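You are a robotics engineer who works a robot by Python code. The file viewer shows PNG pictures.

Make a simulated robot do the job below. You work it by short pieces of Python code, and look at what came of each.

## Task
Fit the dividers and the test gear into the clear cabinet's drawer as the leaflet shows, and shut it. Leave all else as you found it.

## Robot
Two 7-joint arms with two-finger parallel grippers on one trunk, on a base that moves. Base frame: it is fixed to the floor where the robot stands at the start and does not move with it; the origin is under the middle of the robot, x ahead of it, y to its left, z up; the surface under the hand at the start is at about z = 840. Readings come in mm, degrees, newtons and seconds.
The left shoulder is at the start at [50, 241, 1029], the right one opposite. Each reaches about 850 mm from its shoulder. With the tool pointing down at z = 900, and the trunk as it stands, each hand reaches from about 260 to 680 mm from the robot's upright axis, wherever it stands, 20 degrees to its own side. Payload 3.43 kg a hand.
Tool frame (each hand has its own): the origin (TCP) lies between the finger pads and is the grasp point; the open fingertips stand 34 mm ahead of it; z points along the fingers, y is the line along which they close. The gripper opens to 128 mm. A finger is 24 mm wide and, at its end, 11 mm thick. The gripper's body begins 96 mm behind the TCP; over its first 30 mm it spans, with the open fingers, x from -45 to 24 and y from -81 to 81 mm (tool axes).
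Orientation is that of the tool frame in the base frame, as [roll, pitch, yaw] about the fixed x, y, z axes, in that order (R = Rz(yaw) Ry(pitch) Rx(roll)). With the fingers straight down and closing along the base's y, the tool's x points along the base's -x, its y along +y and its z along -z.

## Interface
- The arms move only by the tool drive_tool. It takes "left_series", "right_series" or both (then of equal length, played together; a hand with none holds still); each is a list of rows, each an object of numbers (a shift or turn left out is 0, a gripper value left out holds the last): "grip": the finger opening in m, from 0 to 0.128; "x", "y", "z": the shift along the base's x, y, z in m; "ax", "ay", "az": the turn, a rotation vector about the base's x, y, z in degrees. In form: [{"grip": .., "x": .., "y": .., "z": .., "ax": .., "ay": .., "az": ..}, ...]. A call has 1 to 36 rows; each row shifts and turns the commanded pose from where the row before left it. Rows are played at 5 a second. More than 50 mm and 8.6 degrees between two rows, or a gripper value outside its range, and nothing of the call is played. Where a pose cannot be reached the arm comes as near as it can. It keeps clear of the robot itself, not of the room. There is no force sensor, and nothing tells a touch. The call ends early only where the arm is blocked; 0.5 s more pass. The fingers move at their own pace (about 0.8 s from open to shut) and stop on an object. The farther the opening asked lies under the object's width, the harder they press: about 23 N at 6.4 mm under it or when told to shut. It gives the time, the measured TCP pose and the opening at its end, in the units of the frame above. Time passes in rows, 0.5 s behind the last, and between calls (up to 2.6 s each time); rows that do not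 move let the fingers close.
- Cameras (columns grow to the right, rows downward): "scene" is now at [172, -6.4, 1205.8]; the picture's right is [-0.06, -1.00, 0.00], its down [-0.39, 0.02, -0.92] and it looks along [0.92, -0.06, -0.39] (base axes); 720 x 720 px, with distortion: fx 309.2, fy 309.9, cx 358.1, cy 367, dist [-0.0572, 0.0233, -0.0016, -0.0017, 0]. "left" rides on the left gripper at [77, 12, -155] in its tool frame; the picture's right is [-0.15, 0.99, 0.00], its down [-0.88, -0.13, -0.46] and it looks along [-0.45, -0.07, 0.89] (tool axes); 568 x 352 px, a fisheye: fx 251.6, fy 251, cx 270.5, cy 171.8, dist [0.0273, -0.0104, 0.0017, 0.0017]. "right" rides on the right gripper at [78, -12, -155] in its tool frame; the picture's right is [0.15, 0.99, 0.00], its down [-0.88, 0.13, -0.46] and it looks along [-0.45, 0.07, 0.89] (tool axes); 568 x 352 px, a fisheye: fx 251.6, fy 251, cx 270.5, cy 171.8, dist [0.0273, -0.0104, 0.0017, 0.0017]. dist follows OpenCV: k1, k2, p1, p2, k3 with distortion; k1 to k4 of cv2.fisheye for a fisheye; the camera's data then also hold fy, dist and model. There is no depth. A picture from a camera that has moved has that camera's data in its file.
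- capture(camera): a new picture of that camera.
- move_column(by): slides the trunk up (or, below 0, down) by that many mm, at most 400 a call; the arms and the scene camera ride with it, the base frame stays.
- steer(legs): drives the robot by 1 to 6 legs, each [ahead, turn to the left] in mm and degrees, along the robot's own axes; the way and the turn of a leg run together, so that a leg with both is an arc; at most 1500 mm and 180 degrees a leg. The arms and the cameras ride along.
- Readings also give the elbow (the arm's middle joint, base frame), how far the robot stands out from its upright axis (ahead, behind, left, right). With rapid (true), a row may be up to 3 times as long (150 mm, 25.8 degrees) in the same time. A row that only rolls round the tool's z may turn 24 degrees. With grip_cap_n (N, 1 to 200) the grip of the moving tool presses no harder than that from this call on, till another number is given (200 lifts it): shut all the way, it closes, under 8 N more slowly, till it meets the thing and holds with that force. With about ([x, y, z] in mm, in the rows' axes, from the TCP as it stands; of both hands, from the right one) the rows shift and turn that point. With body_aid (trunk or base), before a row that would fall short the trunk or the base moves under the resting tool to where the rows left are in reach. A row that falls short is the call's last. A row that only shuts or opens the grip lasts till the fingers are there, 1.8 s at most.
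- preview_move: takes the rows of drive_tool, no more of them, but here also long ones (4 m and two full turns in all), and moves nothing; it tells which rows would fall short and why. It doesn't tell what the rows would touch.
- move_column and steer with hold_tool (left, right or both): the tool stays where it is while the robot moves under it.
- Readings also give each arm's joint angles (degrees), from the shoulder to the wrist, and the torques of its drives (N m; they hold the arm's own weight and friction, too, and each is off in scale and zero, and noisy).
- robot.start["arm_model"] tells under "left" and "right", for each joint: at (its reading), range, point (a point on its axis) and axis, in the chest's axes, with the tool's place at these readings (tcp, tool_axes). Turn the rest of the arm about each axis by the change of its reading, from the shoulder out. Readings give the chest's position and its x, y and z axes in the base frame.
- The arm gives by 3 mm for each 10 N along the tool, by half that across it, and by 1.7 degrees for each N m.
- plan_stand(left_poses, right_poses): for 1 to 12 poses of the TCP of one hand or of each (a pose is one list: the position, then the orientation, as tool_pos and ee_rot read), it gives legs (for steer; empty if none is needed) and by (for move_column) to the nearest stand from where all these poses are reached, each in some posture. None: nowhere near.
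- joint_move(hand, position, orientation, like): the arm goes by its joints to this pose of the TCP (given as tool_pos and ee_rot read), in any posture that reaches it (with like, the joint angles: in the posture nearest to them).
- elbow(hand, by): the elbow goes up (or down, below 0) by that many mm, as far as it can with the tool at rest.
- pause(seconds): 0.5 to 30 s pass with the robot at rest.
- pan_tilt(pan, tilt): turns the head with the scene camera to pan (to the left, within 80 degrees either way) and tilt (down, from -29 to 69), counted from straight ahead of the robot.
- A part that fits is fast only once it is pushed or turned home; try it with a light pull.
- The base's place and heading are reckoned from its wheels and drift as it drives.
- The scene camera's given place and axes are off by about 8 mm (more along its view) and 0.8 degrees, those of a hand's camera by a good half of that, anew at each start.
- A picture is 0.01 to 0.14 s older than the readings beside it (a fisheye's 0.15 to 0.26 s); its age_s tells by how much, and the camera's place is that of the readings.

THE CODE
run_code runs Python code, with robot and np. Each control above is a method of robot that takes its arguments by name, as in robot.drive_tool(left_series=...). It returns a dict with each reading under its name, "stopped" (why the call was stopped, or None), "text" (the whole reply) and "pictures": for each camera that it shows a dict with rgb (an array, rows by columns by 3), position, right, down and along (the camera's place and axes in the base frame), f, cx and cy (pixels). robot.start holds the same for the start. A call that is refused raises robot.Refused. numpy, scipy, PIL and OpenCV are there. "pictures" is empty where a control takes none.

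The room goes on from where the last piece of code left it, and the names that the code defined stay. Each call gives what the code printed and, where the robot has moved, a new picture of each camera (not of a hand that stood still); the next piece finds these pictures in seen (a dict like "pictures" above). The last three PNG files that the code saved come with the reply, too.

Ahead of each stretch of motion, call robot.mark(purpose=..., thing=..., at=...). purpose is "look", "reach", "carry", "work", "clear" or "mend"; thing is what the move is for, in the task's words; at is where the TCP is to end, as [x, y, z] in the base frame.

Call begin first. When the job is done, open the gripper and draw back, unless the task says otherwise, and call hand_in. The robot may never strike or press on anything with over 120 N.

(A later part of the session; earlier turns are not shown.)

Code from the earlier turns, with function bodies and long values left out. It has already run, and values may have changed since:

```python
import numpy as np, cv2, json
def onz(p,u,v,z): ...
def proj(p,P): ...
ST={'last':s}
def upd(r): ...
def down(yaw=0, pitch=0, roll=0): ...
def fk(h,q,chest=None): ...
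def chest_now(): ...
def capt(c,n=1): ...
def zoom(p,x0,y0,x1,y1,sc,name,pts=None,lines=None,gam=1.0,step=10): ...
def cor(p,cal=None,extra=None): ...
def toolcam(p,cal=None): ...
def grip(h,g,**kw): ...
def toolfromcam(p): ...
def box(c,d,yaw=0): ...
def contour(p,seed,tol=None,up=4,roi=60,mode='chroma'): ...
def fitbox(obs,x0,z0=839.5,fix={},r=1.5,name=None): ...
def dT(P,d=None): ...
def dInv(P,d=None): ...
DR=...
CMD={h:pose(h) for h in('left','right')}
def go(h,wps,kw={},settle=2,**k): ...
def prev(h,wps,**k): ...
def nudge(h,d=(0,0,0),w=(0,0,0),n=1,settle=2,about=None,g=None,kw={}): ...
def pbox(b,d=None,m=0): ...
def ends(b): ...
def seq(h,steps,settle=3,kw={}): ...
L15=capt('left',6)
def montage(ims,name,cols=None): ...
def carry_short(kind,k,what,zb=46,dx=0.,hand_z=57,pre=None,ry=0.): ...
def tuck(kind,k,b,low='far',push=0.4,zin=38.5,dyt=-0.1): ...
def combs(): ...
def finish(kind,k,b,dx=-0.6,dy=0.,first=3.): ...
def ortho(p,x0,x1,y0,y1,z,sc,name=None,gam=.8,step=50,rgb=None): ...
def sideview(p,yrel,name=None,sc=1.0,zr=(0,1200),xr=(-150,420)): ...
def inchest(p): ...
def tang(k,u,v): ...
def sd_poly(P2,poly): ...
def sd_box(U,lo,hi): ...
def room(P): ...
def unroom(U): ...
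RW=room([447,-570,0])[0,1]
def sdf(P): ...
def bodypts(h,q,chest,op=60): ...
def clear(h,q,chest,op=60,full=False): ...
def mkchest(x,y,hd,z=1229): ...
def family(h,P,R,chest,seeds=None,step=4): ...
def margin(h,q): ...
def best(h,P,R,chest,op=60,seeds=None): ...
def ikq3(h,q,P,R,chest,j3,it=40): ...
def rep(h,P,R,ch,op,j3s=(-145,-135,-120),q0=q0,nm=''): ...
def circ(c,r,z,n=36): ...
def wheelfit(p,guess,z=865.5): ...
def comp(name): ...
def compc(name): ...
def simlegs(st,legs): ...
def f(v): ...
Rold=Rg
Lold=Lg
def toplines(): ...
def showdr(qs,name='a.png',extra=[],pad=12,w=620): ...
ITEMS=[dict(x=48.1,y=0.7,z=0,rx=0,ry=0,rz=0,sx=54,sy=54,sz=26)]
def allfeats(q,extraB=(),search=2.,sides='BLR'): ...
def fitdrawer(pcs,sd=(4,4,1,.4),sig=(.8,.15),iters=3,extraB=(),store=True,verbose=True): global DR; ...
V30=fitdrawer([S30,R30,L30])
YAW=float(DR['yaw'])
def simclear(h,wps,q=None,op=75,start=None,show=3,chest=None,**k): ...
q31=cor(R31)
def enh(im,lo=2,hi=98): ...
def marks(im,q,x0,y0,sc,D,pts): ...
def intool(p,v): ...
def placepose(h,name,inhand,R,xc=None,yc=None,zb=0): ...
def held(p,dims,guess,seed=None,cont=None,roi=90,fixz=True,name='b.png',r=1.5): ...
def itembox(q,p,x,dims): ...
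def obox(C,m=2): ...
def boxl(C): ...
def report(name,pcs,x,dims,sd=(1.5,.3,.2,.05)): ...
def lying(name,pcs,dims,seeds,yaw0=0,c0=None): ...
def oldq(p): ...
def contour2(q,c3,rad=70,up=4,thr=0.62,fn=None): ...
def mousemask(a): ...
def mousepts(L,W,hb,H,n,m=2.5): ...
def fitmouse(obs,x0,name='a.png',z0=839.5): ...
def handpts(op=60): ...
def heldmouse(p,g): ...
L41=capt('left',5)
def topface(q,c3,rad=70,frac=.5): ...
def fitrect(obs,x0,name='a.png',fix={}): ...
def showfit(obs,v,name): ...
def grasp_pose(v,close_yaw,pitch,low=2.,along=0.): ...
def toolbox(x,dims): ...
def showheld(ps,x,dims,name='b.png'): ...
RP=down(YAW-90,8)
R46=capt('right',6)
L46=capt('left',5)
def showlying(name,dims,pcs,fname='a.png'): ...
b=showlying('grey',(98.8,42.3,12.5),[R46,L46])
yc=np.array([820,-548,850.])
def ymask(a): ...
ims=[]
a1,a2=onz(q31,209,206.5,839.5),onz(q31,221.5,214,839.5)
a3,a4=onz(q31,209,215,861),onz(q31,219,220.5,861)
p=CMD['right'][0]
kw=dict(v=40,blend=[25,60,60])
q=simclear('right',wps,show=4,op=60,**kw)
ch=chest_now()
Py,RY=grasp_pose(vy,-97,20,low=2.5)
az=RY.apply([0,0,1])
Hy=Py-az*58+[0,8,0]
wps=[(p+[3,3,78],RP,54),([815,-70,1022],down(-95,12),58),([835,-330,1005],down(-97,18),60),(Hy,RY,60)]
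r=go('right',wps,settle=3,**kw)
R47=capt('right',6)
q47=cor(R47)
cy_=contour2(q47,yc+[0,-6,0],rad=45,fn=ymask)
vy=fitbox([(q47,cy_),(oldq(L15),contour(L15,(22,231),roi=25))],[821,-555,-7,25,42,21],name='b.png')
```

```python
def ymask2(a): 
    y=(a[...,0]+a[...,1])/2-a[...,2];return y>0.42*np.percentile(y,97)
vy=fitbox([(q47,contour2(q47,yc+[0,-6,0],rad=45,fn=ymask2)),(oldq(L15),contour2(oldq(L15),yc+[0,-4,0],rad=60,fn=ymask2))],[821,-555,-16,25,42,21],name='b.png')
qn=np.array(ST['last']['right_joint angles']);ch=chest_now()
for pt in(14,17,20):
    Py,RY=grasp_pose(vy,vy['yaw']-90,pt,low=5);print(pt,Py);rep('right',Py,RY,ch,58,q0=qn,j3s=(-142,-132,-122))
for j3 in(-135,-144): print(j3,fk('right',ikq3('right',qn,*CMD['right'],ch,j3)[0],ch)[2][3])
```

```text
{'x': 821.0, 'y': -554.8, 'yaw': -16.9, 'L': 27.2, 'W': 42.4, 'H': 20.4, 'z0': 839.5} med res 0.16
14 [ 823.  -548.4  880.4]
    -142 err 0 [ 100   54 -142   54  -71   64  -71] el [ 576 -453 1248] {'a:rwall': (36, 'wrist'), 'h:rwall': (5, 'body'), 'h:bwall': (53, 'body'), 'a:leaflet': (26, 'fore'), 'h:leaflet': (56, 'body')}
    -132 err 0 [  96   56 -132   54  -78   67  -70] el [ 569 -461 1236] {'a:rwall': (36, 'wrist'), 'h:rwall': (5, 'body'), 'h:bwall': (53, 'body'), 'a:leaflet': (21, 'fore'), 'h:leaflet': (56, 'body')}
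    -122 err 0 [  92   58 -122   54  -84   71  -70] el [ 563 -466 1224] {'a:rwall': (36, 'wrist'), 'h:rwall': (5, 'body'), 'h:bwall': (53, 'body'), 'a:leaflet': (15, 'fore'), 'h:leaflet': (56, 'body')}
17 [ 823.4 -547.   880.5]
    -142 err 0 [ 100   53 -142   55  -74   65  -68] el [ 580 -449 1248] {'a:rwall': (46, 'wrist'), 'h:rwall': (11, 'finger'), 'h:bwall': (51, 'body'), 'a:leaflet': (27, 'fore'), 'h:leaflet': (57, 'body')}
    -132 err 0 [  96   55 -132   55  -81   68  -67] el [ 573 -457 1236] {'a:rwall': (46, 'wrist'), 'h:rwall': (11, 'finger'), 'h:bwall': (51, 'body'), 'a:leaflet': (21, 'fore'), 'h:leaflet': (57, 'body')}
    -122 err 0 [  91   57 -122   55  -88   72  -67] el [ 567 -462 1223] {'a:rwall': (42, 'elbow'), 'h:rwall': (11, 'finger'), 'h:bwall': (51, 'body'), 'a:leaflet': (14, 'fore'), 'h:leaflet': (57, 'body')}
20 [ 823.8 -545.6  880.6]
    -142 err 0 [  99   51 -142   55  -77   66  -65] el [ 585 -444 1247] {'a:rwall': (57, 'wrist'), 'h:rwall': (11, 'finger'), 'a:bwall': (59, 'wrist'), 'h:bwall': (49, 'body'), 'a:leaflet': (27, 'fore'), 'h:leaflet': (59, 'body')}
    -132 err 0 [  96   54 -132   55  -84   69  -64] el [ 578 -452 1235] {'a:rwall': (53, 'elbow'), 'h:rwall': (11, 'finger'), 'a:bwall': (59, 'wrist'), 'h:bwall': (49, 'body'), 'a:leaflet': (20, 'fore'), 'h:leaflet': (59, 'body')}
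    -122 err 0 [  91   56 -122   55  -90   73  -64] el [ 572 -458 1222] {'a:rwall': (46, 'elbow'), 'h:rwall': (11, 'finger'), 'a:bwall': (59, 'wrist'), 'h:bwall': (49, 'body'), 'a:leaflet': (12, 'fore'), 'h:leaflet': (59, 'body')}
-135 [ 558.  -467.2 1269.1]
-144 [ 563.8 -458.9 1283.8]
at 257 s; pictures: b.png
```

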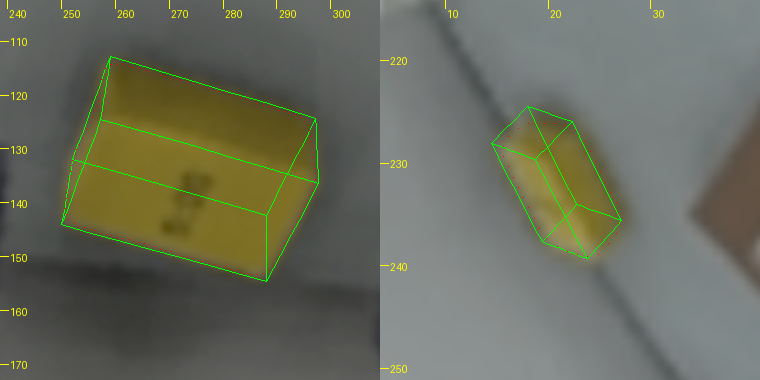

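```python
Py,RY=grasp_pose(vy,vy['yaw']-90,20,low=5);az=RY.apply([0,0,1]);Py=Py+[-0.5,0.3,0]
robot.mark(purpose='reach',thing='small yellow box',at=Py.tolist())
r=upd(robot.elbow(hand='right',by=24));print(r['right_joint angles'],r['right_elbow'],r['stopped'])
r=go('right',[(Py-az*28,RY,57),(Py,RY,57)],v=20,w=6,blend=10,settle=3);print(r['right_joint angles'],r['chest position'],r['stopped'])
R48=capt('right',6);S48=capt('scene',5);q48=cor(R48)
print({k[0][0]+':'+k[1]:(int(v[0]),str(v[1])) for k,v in clear('right',np.array(r['right_joint angles']),chest_now(),60,True).items() if v[0]<80})
vy2=fitbox([(q48,contour2(q48,yc+[0,-6,0],rad=40,fn=ymask2)),(q47,contour2(q47,yc+[0,-6,0],rad=45,fn=ymask2))],[821,-555,-16,26,42,21],name='b.png');c48=intool(R48,vy2)
```

```text
[108.6, 56.9, -137.2, 68.9, -87.6, 72.4, -66.3] [563.0, -466.9, 1270.6] None
right cmd [ 823.3 -545.3  880.6] read-cmd [ 0.4 -0.3 -0.1] [0.03, 0.09, 0.27] open 59.8 elbow [574.8, -456.7, 1226.3] t 259.7
[93.1, 55.4, -125.7, 55.7, -88.2, 71.9, -64.4] [277.8, -1.7, 1227.5] None
{'a:rwall': (47, 'elbow'), 'h:rwall': (11, 'finger'), 'a:bwall': (59, 'wrist'), 'h:bwall': (49, 'body'), 'a:leaflet': (14, 'fore'), 'h:leaflet': (59, 'body')}
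{'x': 819.5, 'y': -553.7, 'yaw': -16.6, 'L': 27.9, 'W': 43.3, 'H': 20.4, 'z0': 839.5} med res 0.34
bottom centre in tool [ 4.8  0.1 42.5] long axis [ 0.9 -0.  -0.3]
at 260 s; pictures: scene, right, b.png
```

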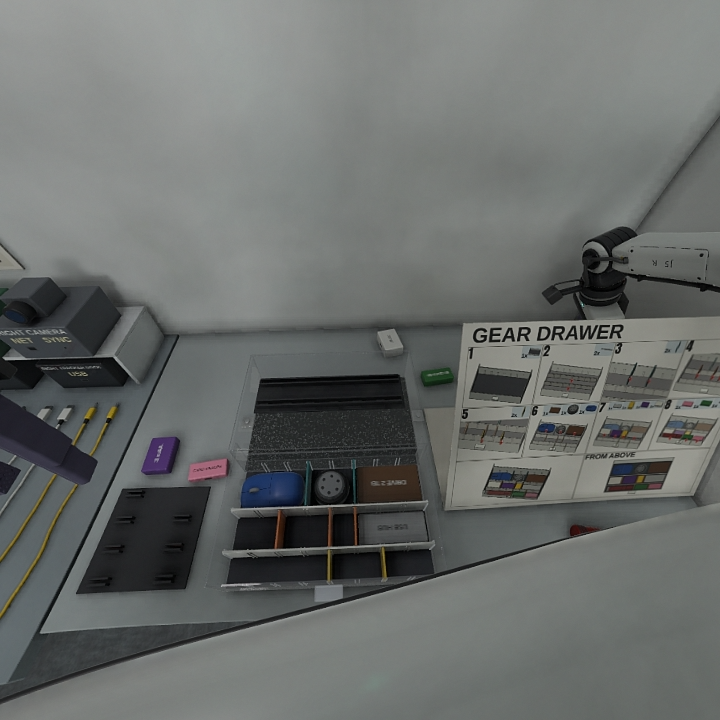

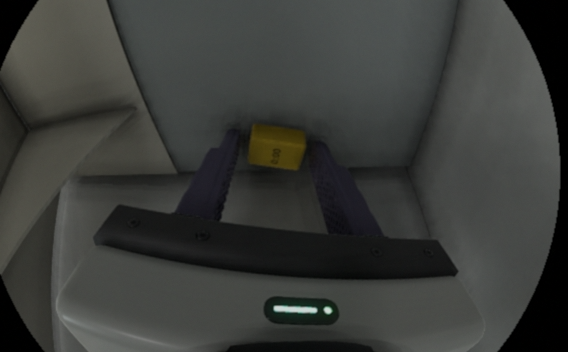

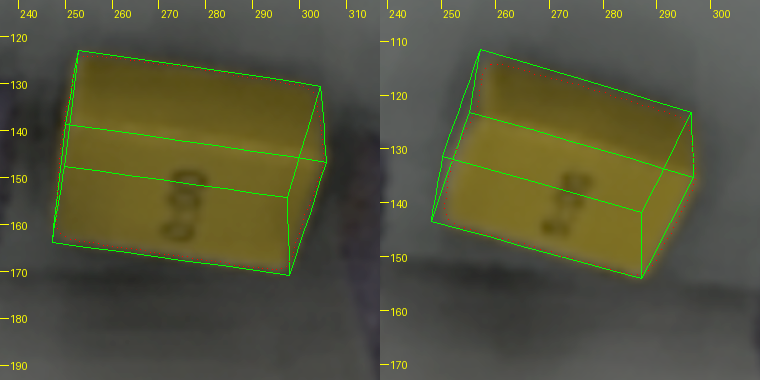

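```python
r=nudge('right',(0,0,0),g=0,settle=0) if False else grip('right',0)
R49=capt('right',5)
YD=(27.3,r['right_opening'],20.4);xin=np.array([c48[0],0,c48[2],0,20.]);print(YD)
RP=down(YAW-90,20);Pp=placepose('right','yellow',xin[:3],RP,zb=37)
robot.mark(purpose='carry',thing='small yellow box, to the narrow compartment of the middle row',at=Pp.tolist())
p=CMD['right'][0]
wps=[(p-az*55+[0,0,10],RY),([835,-330,1003],down(-99,20)),([815,-65,1015],RP),(Pp*[1,1,0]+[10,0,1003],RP),(Pp+[0,0,13],RP)]
kw=dict(v=36,blend=[25,60,60,30]);simclear('right',wps,show=0,op=43,**kw);prev('right',wps,**kw)
r=go('right',wps,settle=3,**kw);print(r['right_joint angles'],r['chest position'],r['stopped'])
R50=capt('right',6);S50=capt('scene',5);L50=capt('left',5)
showheld([R49,R50],xin,YD)
V,D=report('yellow',[R50,S50,L50],xin,YD)
```

```text
right opening 43.0 [823.7, -545.6, 880.5] None
(27.3, 43.0, 20.4)
26 rows, err 0.0 {'a:rwall': (42, 'elbow', 1), 'h:rwall': (18, 'finger', 0), 'a:bwall': (56, 'wrist', 1), 'h:bwall': (46, 'body', 1), 'a:leaflet': (27, 'fore', 0), 'h:leaflet': (54, 'body', 12), 'h:cab': (34, 'finger', 19)}
26 every row is in reach
right cmd [528.9  17.8 941.3] read-cmd [-0.1 -1.4 -2.5] [0.19, -0.1, 0.47] open 43.0 elbow [652.0, -154.4, 1274.1] t 266.7
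[100.1, -4.8, -109.2, 110.3, -76.6, 84.9, 29.8] [277.7, -2.2, 1225.4] None
drawer [545.72, 25.02, 849.78, -3.2] shift [0.47, -0.04, 0.03, 0.01]
   right 51 0.56 [-0.77, 0.34, -0.13, 0.03, 0.21, -0.12]
   scene 38 0.52 [0.1, 0.45, 0.1, 0.09, 0.04, 0.02]
   left 31 0.34 [0.49, -0.31, -0.59, 0.04, -0.08, 0.06]
bottom centre [-16.9 -17.9  48.8] compartment centre [-16.  -18.1] tool x yaw in drawer 90.4
gaps to walls: bottom x 3.4 5.3 y 3.1 2.7 | all x 3.4 5.2 y 3.0 2.7 | bottom z 48.7..48.9
 fingertip -1 [[-38.3, -31.0, 62.6], [-38.5, -8.5, 54.4], [-49.3, -31.1, 62.6], [-49.5, -8.5, 54.5]]
 fingertip 1 [[4.7, -30.8, 62.4], [4.5, -8.2, 54.3], [15.7, -30.7, 62.4], [15.5, -8.1, 54.3]]
at 267 s; pictures: scene, right, b.png, a.png
```

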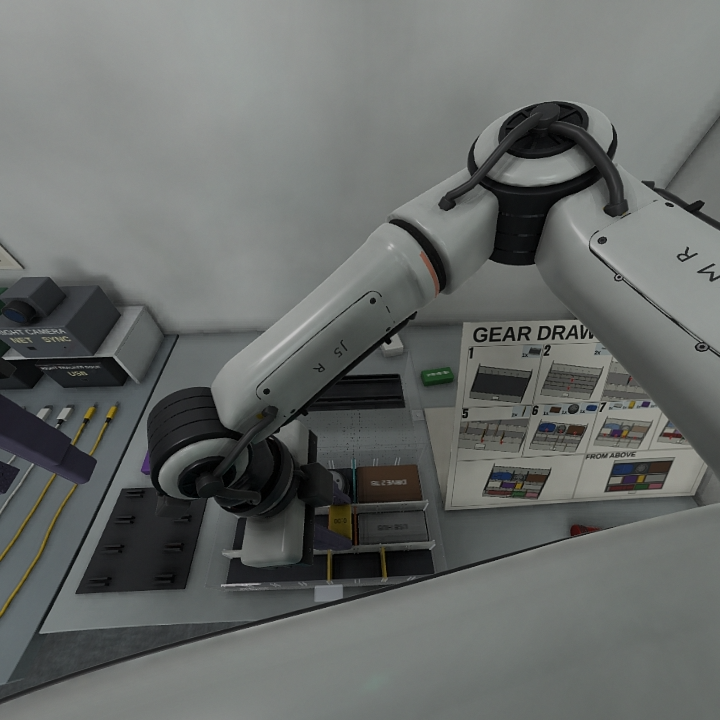

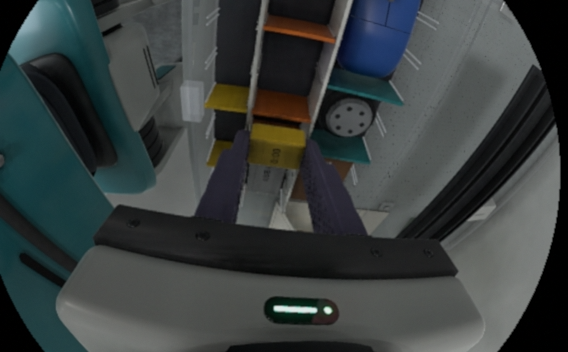

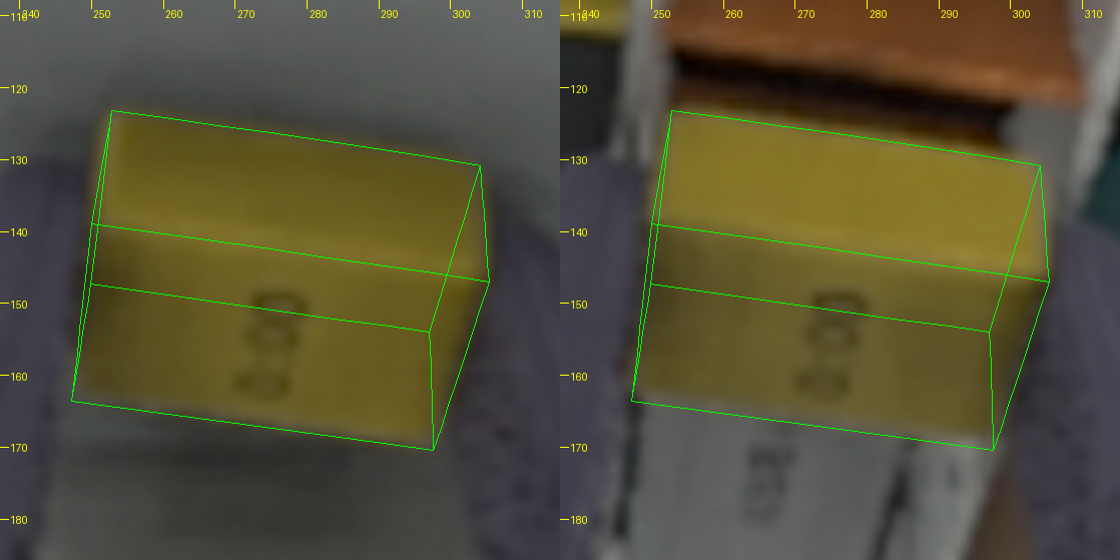

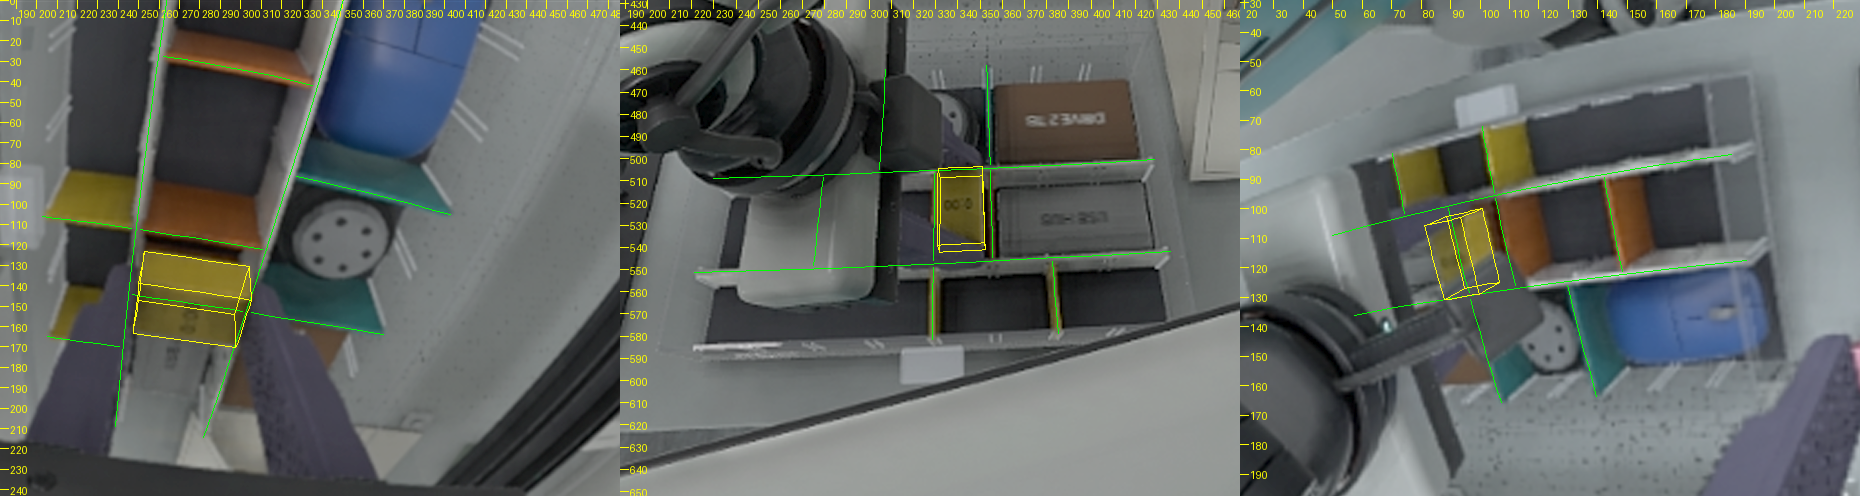

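```python
r=seq('right',[([0.8,-0.2,-5],[0,0,0],None,1),([0,0,-4.5],[0,0,0],None,1),([0,0,-2.6],[0,0,0],None,1)],settle=3)
R51=capt('right',6);S51=capt('scene',5);L51=capt('left',5)
V,D=report('yellow',[R51,S51,L51],xin,YD)
```

```text
right cmd [529.6  17.6 929.2] read-cmd [ 2.1 -0.4  2.3] [0.29, -0.11, 0.47] open 43.0 elbow [655.1, -152.0, 1267.4] t 268.0
drawer [545.39, 24.95, 849.77, -3.19] shift [-0.32, -0.09, -0.01, 0.01]
   right 50 0.60 [-0.05, 0.97, 1.02, 0.01, 0.18, -0.13]
   scene 38 0.59 [0.02, 0.39, -0.14, 0.08, 0.07, 0.02]
   left 35 0.40 [0.23, -0.39, -0.58, 0.03, -0.07, 0.06]
bottom centre [-15.5 -16.3  39.9] compartment centre [-16.  -18.1] tool x yaw in drawer 90.3
gaps to walls: bottom x 4.8 3.9 y 4.7 1.0 | all x 4.8 3.8 y 4.6 1.0 | bottom z 39.9..40.0
 fingertip -1 [[-36.9, -29.4, 53.6], [-37.1, -6.8, 45.5], [-47.9, -29.5, 53.7], [-48.1, -6.9, 45.5]]
 fingertip 1 [[6.1, -29.2, 53.6], [5.9, -6.6, 45.4], [17.1, -29.1, 53.6], [16.9, -6.5, 45.4]]
at 268 s; pictures: scene, right, a.png
```

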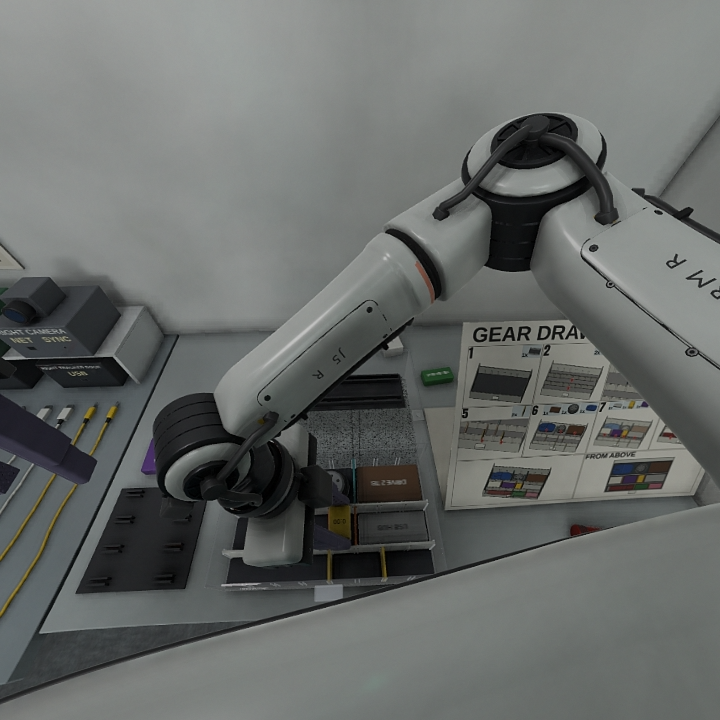

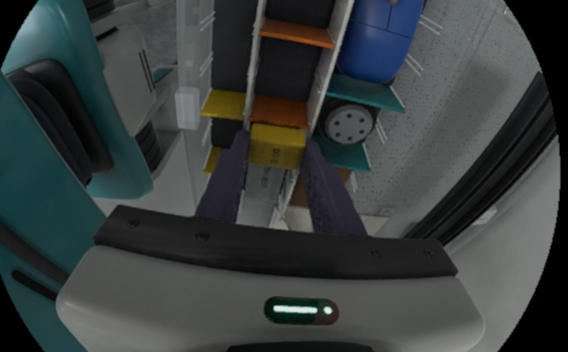

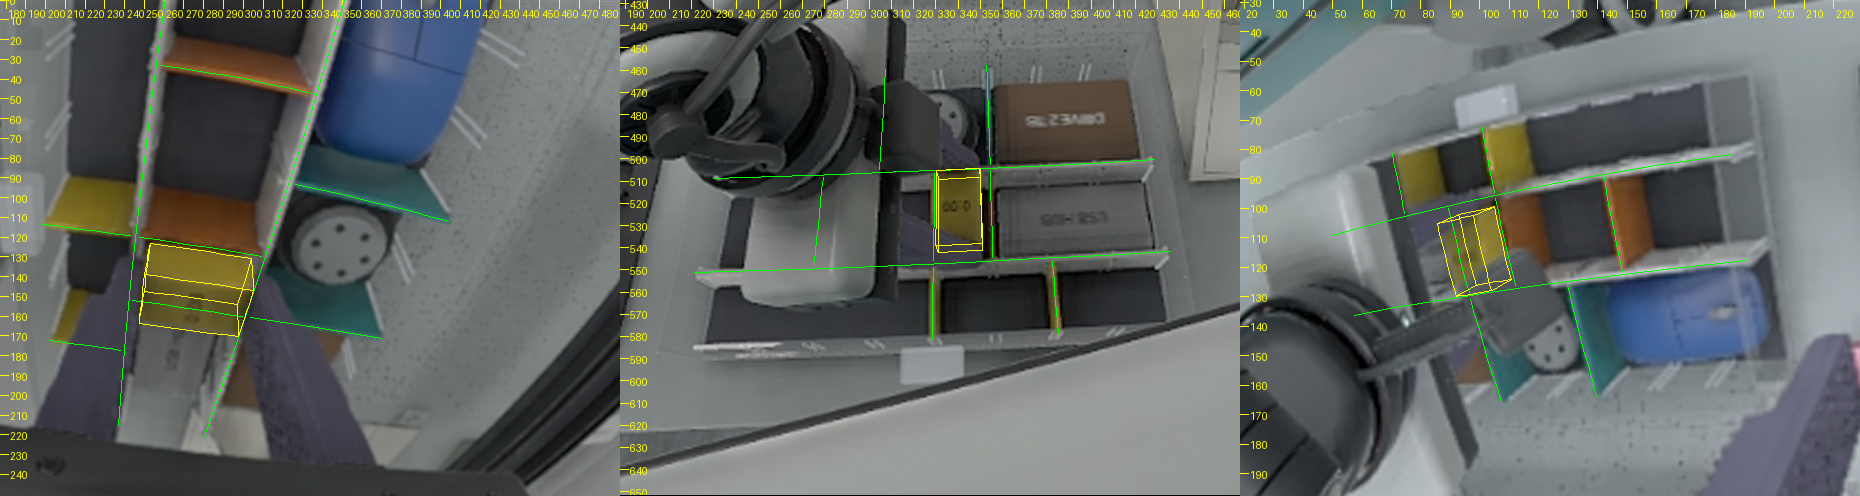

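```python
print(ST['last']['chest position'])
r=seq('right',[([-0.3,-1.6,0],[0,0,0],None,1),([0,0,-2.5],[0,0,0],None,1)],settle=3);print(r['chest position'])
R52=capt('right',6);S52=capt('scene',5);L52=capt('left',5)
V,D=report('yellow',[R52,S52,L52],xin,YD)
zoom(V[1],305,490,375,560,10,'b.png',gam=.7)
```

```text
[277.4, -2.2, 1225.4]
right cmd [529.3  16.  926.7] read-cmd [-0.2  1.4  3. ] [0.19, -0.2, 0.4] open 43.0 elbow [655.1, -152.0, 1267.4] t 269.1
[277.3, -2.3, 1225.4]
drawer [544.82, 24.99, 849.75, -3.18] shift [-0.57, 0.0, -0.03, 0.0]
   right 49 0.58 [0.37, 0.16, 1.28, -0.13, 0.17, -0.01]
   scene 37 0.49 [-0.26, 0.12, -0.12, 0.11, 0.11, -0.02]
   left 31 0.31 [0.13, -0.34, -0.53, 0.03, -0.02, 0.04]
bottom centre [-15.9 -17.4  39.7] compartment centre [-16.  -18.1] tool x yaw in drawer 90.3
gaps to walls: bottom x 4.4 4.3 y 3.6 2.2 | all x 4.4 4.3 y 3.6 2.2 | bottom z 39.6..39.7
 fingertip -1 [[-37.4, -30.5, 53.3], [-37.5, -7.9, 45.2], [-48.4, -30.5, 53.3], [-48.5, -8.0, 45.2]]
 fingertip 1 [[5.6, -30.3, 53.3], [5.5, -7.7, 45.2], [16.6, -30.2, 53.3], [16.5, -7.7, 45.2]]
at 269 s; pictures: scene, a.png, b.png
```

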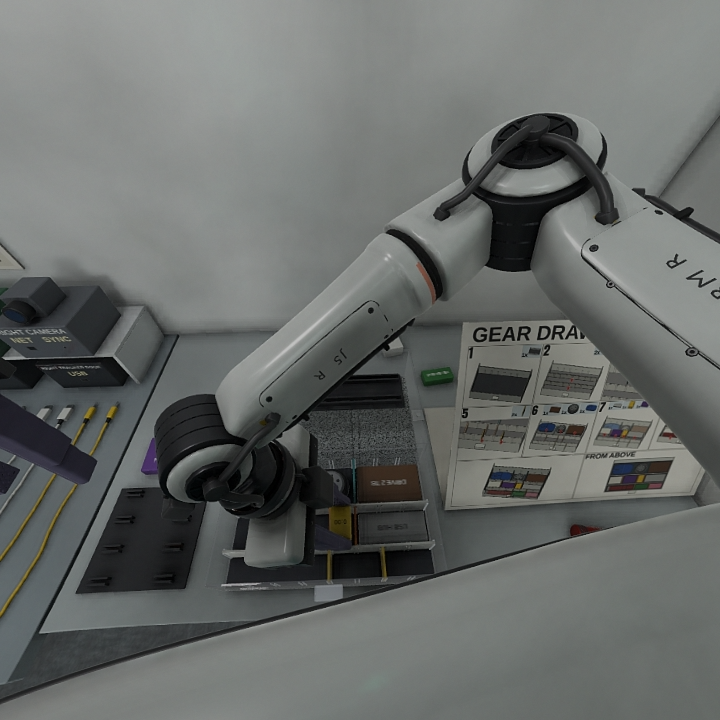

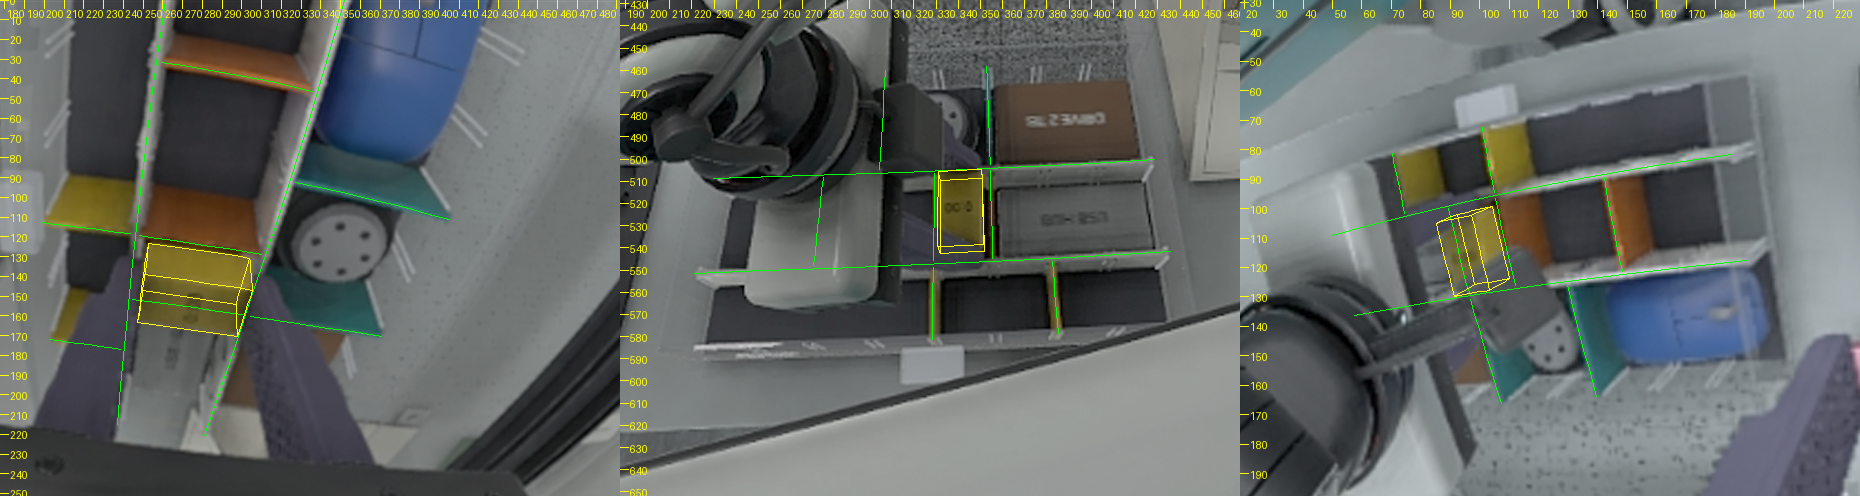

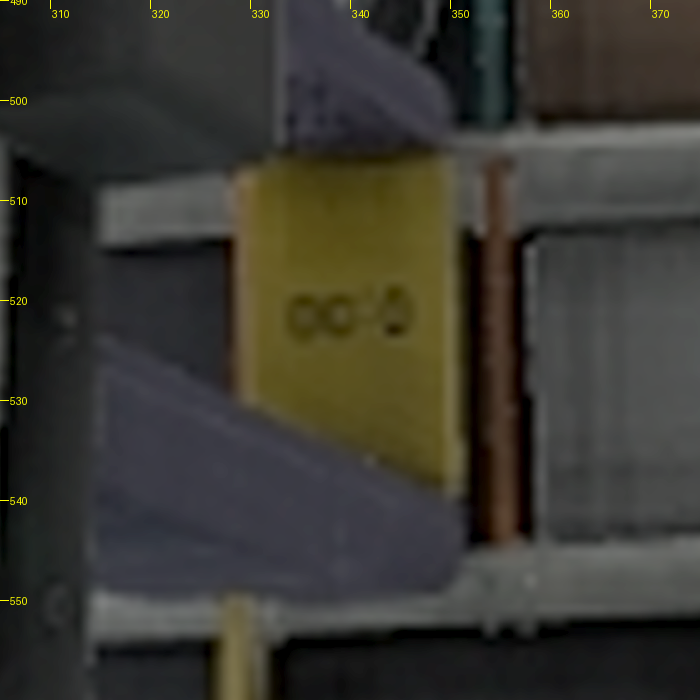

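```python
q=V[1];print(dInv(q['position'])[0])
ys=np.arange(-45,10,1.)
for z in(40.5,60):
    prof=[]
    for y in ys:
        uv=proj(q,dT([[x_,y,z] for x_ in np.arange(-8,4,1.)]));prof.append(np.mean([cv2.getRectSubPix(q['rgb'].astype(np.float32),(1,1),(float(u),float(v)))[0,0] for u,v in uv],0))
    print('z',z);print([(int(y),)+tuple(int(c) for c in a) for y,a in zip(ys,prof) if y>-10 or y<-26])
zoom(V[0],235,95,320,180,9,'a.png',gam=.7,lines=[dT([[-42,y,40.6],[10,y,40.6]]) for y in(-1.5,1.5)])
```

```text
[-119.   -37.9  509.9]
z 40.5
[(-45, 32, 33, 32), (-44, 32, 33, 32), (-43, 31, 32, 31), (-42, 31, 32, 31), (-41, 37, 38, 37), (-40, 28, 26, 25), (-39, 26, 20, 17), (-38, 35, 25, 18), (-37, 42, 28, 19), (-36, 42, 27, 18), (-35, 37, 25, 17), (-34, 32, 24, 20), (-33, 22, 18, 15), (-32, 21, 19, 13), (-31, 32, 29, 16), (-30, 55, 50, 28), (-29, 67, 60, 29), (-28, 67, 59, 21), (-27, 67, 58, 17), (-9, 59, 49, 10), (-8, 59, 50, 10), (-7, 61, 51, 11), (-6, 64, 54, 13), (-5, 67, 57, 15), (-4, 68, 57, 15), (-3, 69, 58, 16), (-2, 72, 59, 20), (-1, 76, 61, 27), (0, 74, 59, 34), (1, 55, 43, 28), (2, 31, 24, 17), (3, 27, 24, 22), (4, 25, 25, 24), (5, 24, 25, 25), (6, 24, 25, 25), (7, 25, 26, 26), (8, 26, 27, 27), (9, 27, 28, 28)]
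z 60
[(-45, 40, 42, 40), (-44, 40, 42, 40), (-43, 39, 41, 39), (-42, 38, 39, 38), (-41, 38, 38, 37), (-40, 40, 39, 36), (-39, 43, 38, 34), (-38, 47, 37, 31), (-37, 45, 31, 22), (-36, 41, 27, 18), (-35, 43, 32, 25), (-34, 48, 42, 37), (-33, 40, 37, 33), (-32, 40, 39, 31), (-31, 49, 46, 32), (-30, 63, 58, 35), (-29, 64, 57, 26), (-28, 63, 54, 19), (-27, 61, 53, 15), (-9, 53, 44, 7), (-8, 54, 45, 8), (-7, 59, 50, 11), (-6, 62, 52, 13), (-5, 63, 53, 13), (-4, 66, 55, 15), (-3, 73, 59, 23), (-2, 76, 61, 31), (-1, 72, 57, 37), (0, 54, 45, 34), (1, 47, 42, 37), (2, 43, 42, 40), (3, 41, 42, 41), (4, 40, 41, 40), (5, 40, 41, 40), (6, 40, 42, 40), (7, 41, 43, 42), (8, 41, 42, 42), (9, 41, 42, 41)]
at 269 s; pictures: a.png
```

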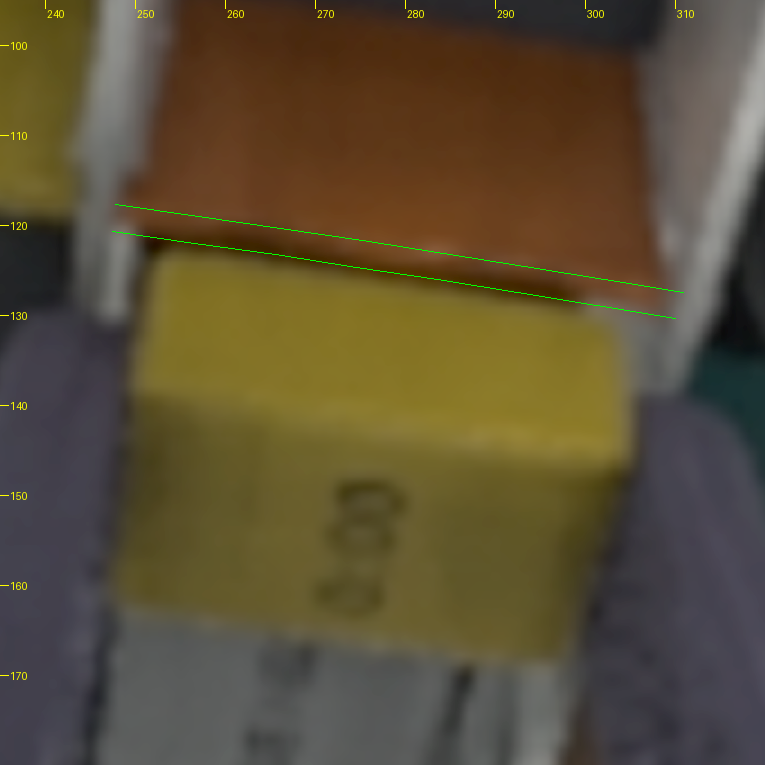

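```python
for p_ in(R50,R51,R52):
    r_=p_['r'];print(r_['right_tool_pos'],r_['right_ee_rot'],r_['right_joint torques'],r_['right_joint angles'],np.round(toolfromcam(p_)[0],1))
q=np.array(R52['r']['right_joint angles']);t,Rt,pts,axs=fk('right',q,chest_now());J=np.cross(axs,(t+Rt[:,2]*40)-pts)/1000
print('torque for 10 N up',np.round(-J@[0,0,10],2))
d=np.array(R52['r']['right_joint torques'])-np.array(R50['r']['right_joint torques']);print(d,np.linalg.lstsq(-J,d,rcond=None)[0])
qt=toolcam(R52);o=21.5
L=[]
for s in(-1,1):L+=[np.array([[12,s*o,0],[12,s*o,34],[12,s*(o+11),34],[12,s*(o+11),0]]),np.array([[12,s*o,34],[-12,s*o,34],[-12,s*o,0]])]
a=zoom(qt,215,105,335,185,7,None,gam=.6,lines=L)
C,t_,Rc=itembox(V[0],R52,xin,YD);Lw=[l@Rc.T+t_ for l in L]
b_=zoom(V[2],60,85,130,140,12,None,gam=.6,lines=Lw+[(l,(255,255,0)) for l in boxl(C)]);c_=zoom(V[1],300,480,370,560,8,None,gam=.6,lines=Lw)
a.save('a.png');b_.save('b.png');c_.save('c.png')
```

```text
[528.8, 16.4, 938.8] [179.9, 19.8, 87.2] [9.67, 1.32, 6.07, 0.41, 0.05, 0.33, 0.04] [100.1, -4.8, -109.2, 110.3, -76.6, 84.9, 29.8] [529.9  17.5 940.4]
[531.7, 17.2, 931.5] [179.9, 19.7, 87.2] [8.7, 0.9, 4.59, 0.53, -0.26, -0.16, 0.05] [99.1, -5.2, -110.3, 109.5, -77.7, 84.2, 29.6] [530.3  18.4 930.3]
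[529.1, 17.4, 929.7] [179.8, 19.8, 87.1] [6.87, -0.44, 2.96, 0.74, -0.31, -0.85, 0.05] [99.1, -5.1, -110.4, 109.8, -77.9, 84.1, 29.9] [528.5  18.5 929.4]
torque for 10 N up [-2.  -0.3 -1.9 -0.1 -0.5 -0.8  0. ]
[-2.8 -1.8 -3.1  0.3 -0.4 -1.2  0. ] [ 1.3  0.3 14.3]
at 269 s; pictures: a.png, b.png, c.png
```

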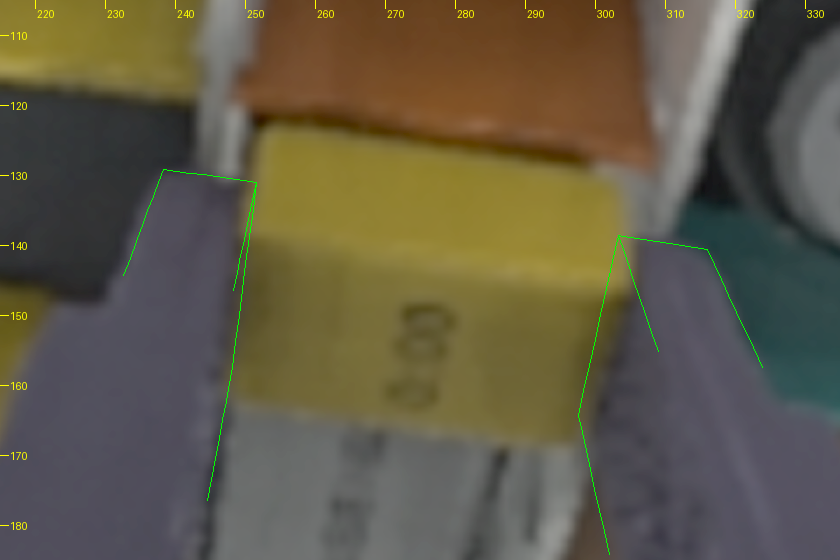

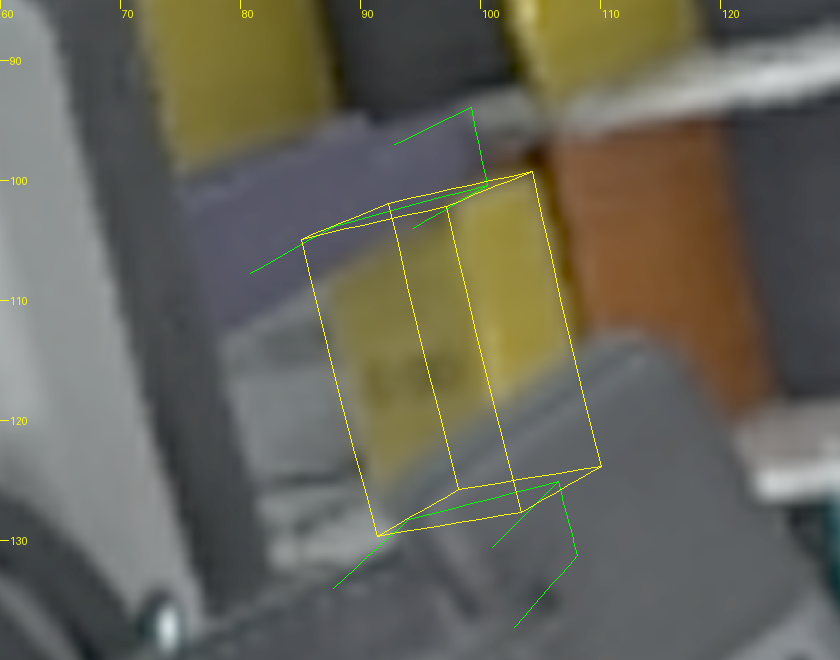

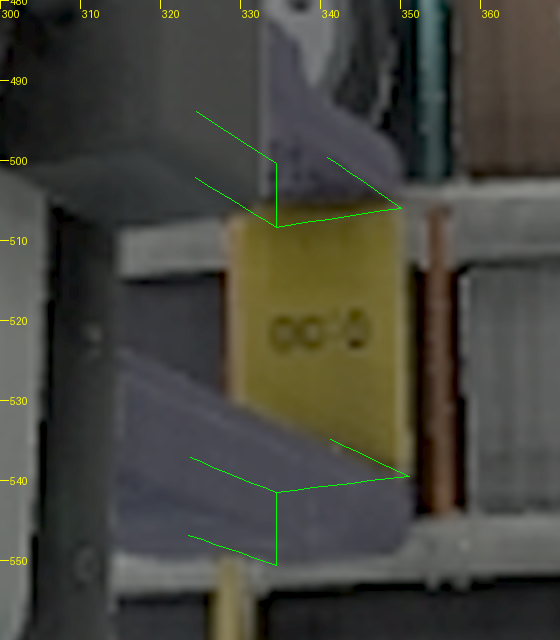

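```python
r=nudge('right',(0,0,4.2),g=52,settle=2)
R53=capt('right',6);S53=capt('scene',5);L53=capt('left',5)
b=showlying('yellow',(27.3,43,20.4),[R53,S53,L53])
```

```text
right cmd [529.3  16.  930.9] read-cmd [ 0.4 -0.4 -2.1] [-0.2, -0.08, 0.47] open 51.7 elbow [652.2, -153.5, 1265.7] t 270.4
at 270 s; pictures: scene, right, a.png
```

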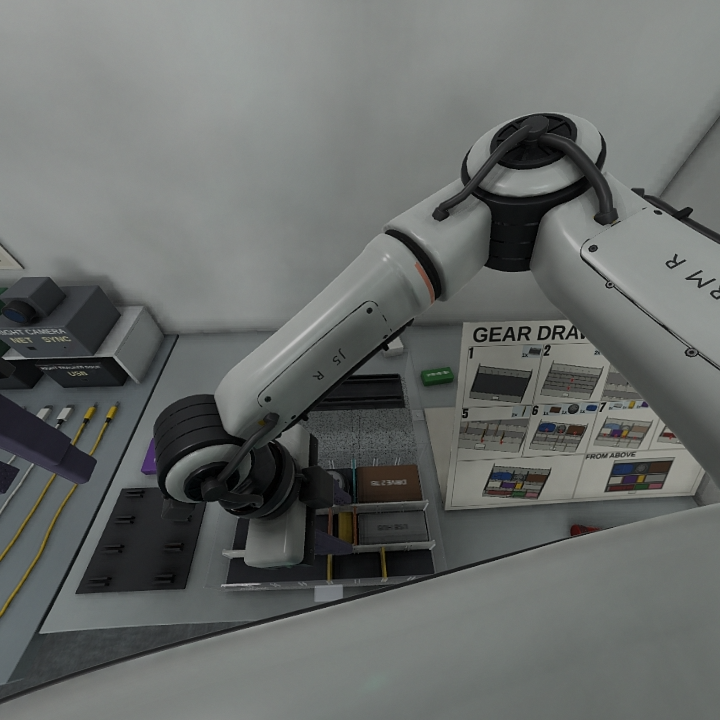

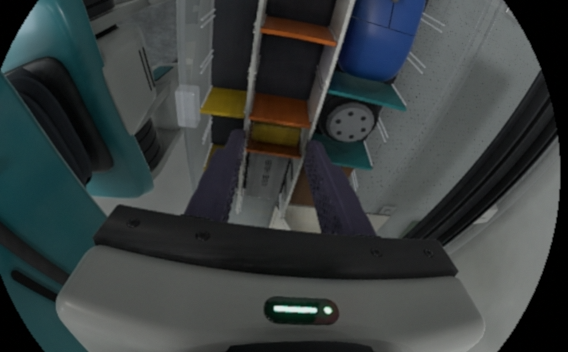

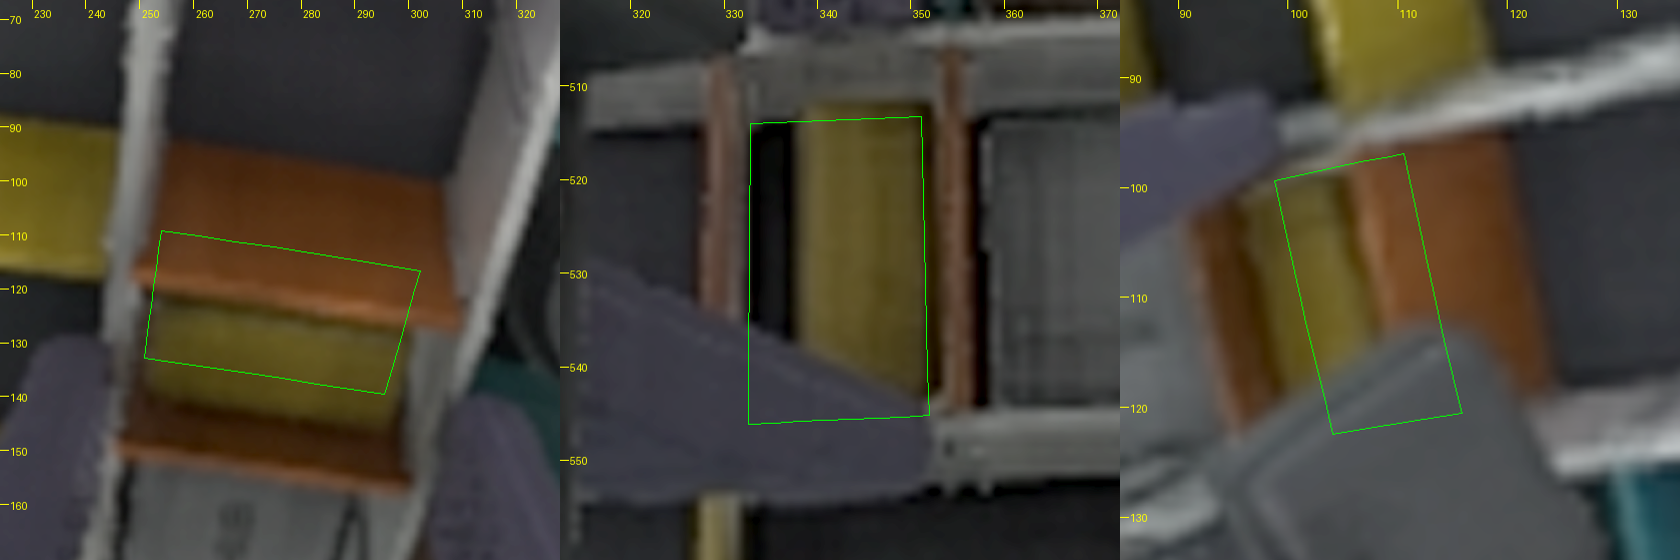

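```python
R53=capt('right',12);S53=capt('scene',12)
V53=fitdrawer([R53,S53,L53],sd=(1.5,.3,.2,.05),sig=(1.,.15),extraB=[pbox(dict(x=-16,y=-24,z=0,rx=0,ry=0,rz=0,sx=43,sy=21,sz=28),m=1)])
a=zoom(V53[0],225,0,345,170,7,None,gam=.6);a.save('a.png')
ortho(V53[0],490,570,-40,140,DR['z']+36,7,'b.png',gam=.6,step=10)
zoom(V53[1],300,490,420,590,9,'c.png',gam=.6)
```

```text
drawer [545.14, 24.9, 849.74, -3.18] shift [0.33, -0.07, -0.01, 0.01]
   right 56 0.52 [-0.19, 0.77, 0.81, -0.03, 0.13, -0.09]
   scene 39 0.60 [-0.09, 0.36, -0.06, 0.07, 0.08, -0.01]
   left 31 0.26 [0.18, -0.34, -0.5, 0.02, -0.04, 0.07]
at 270 s; pictures: a.png, b.png, c.png
```

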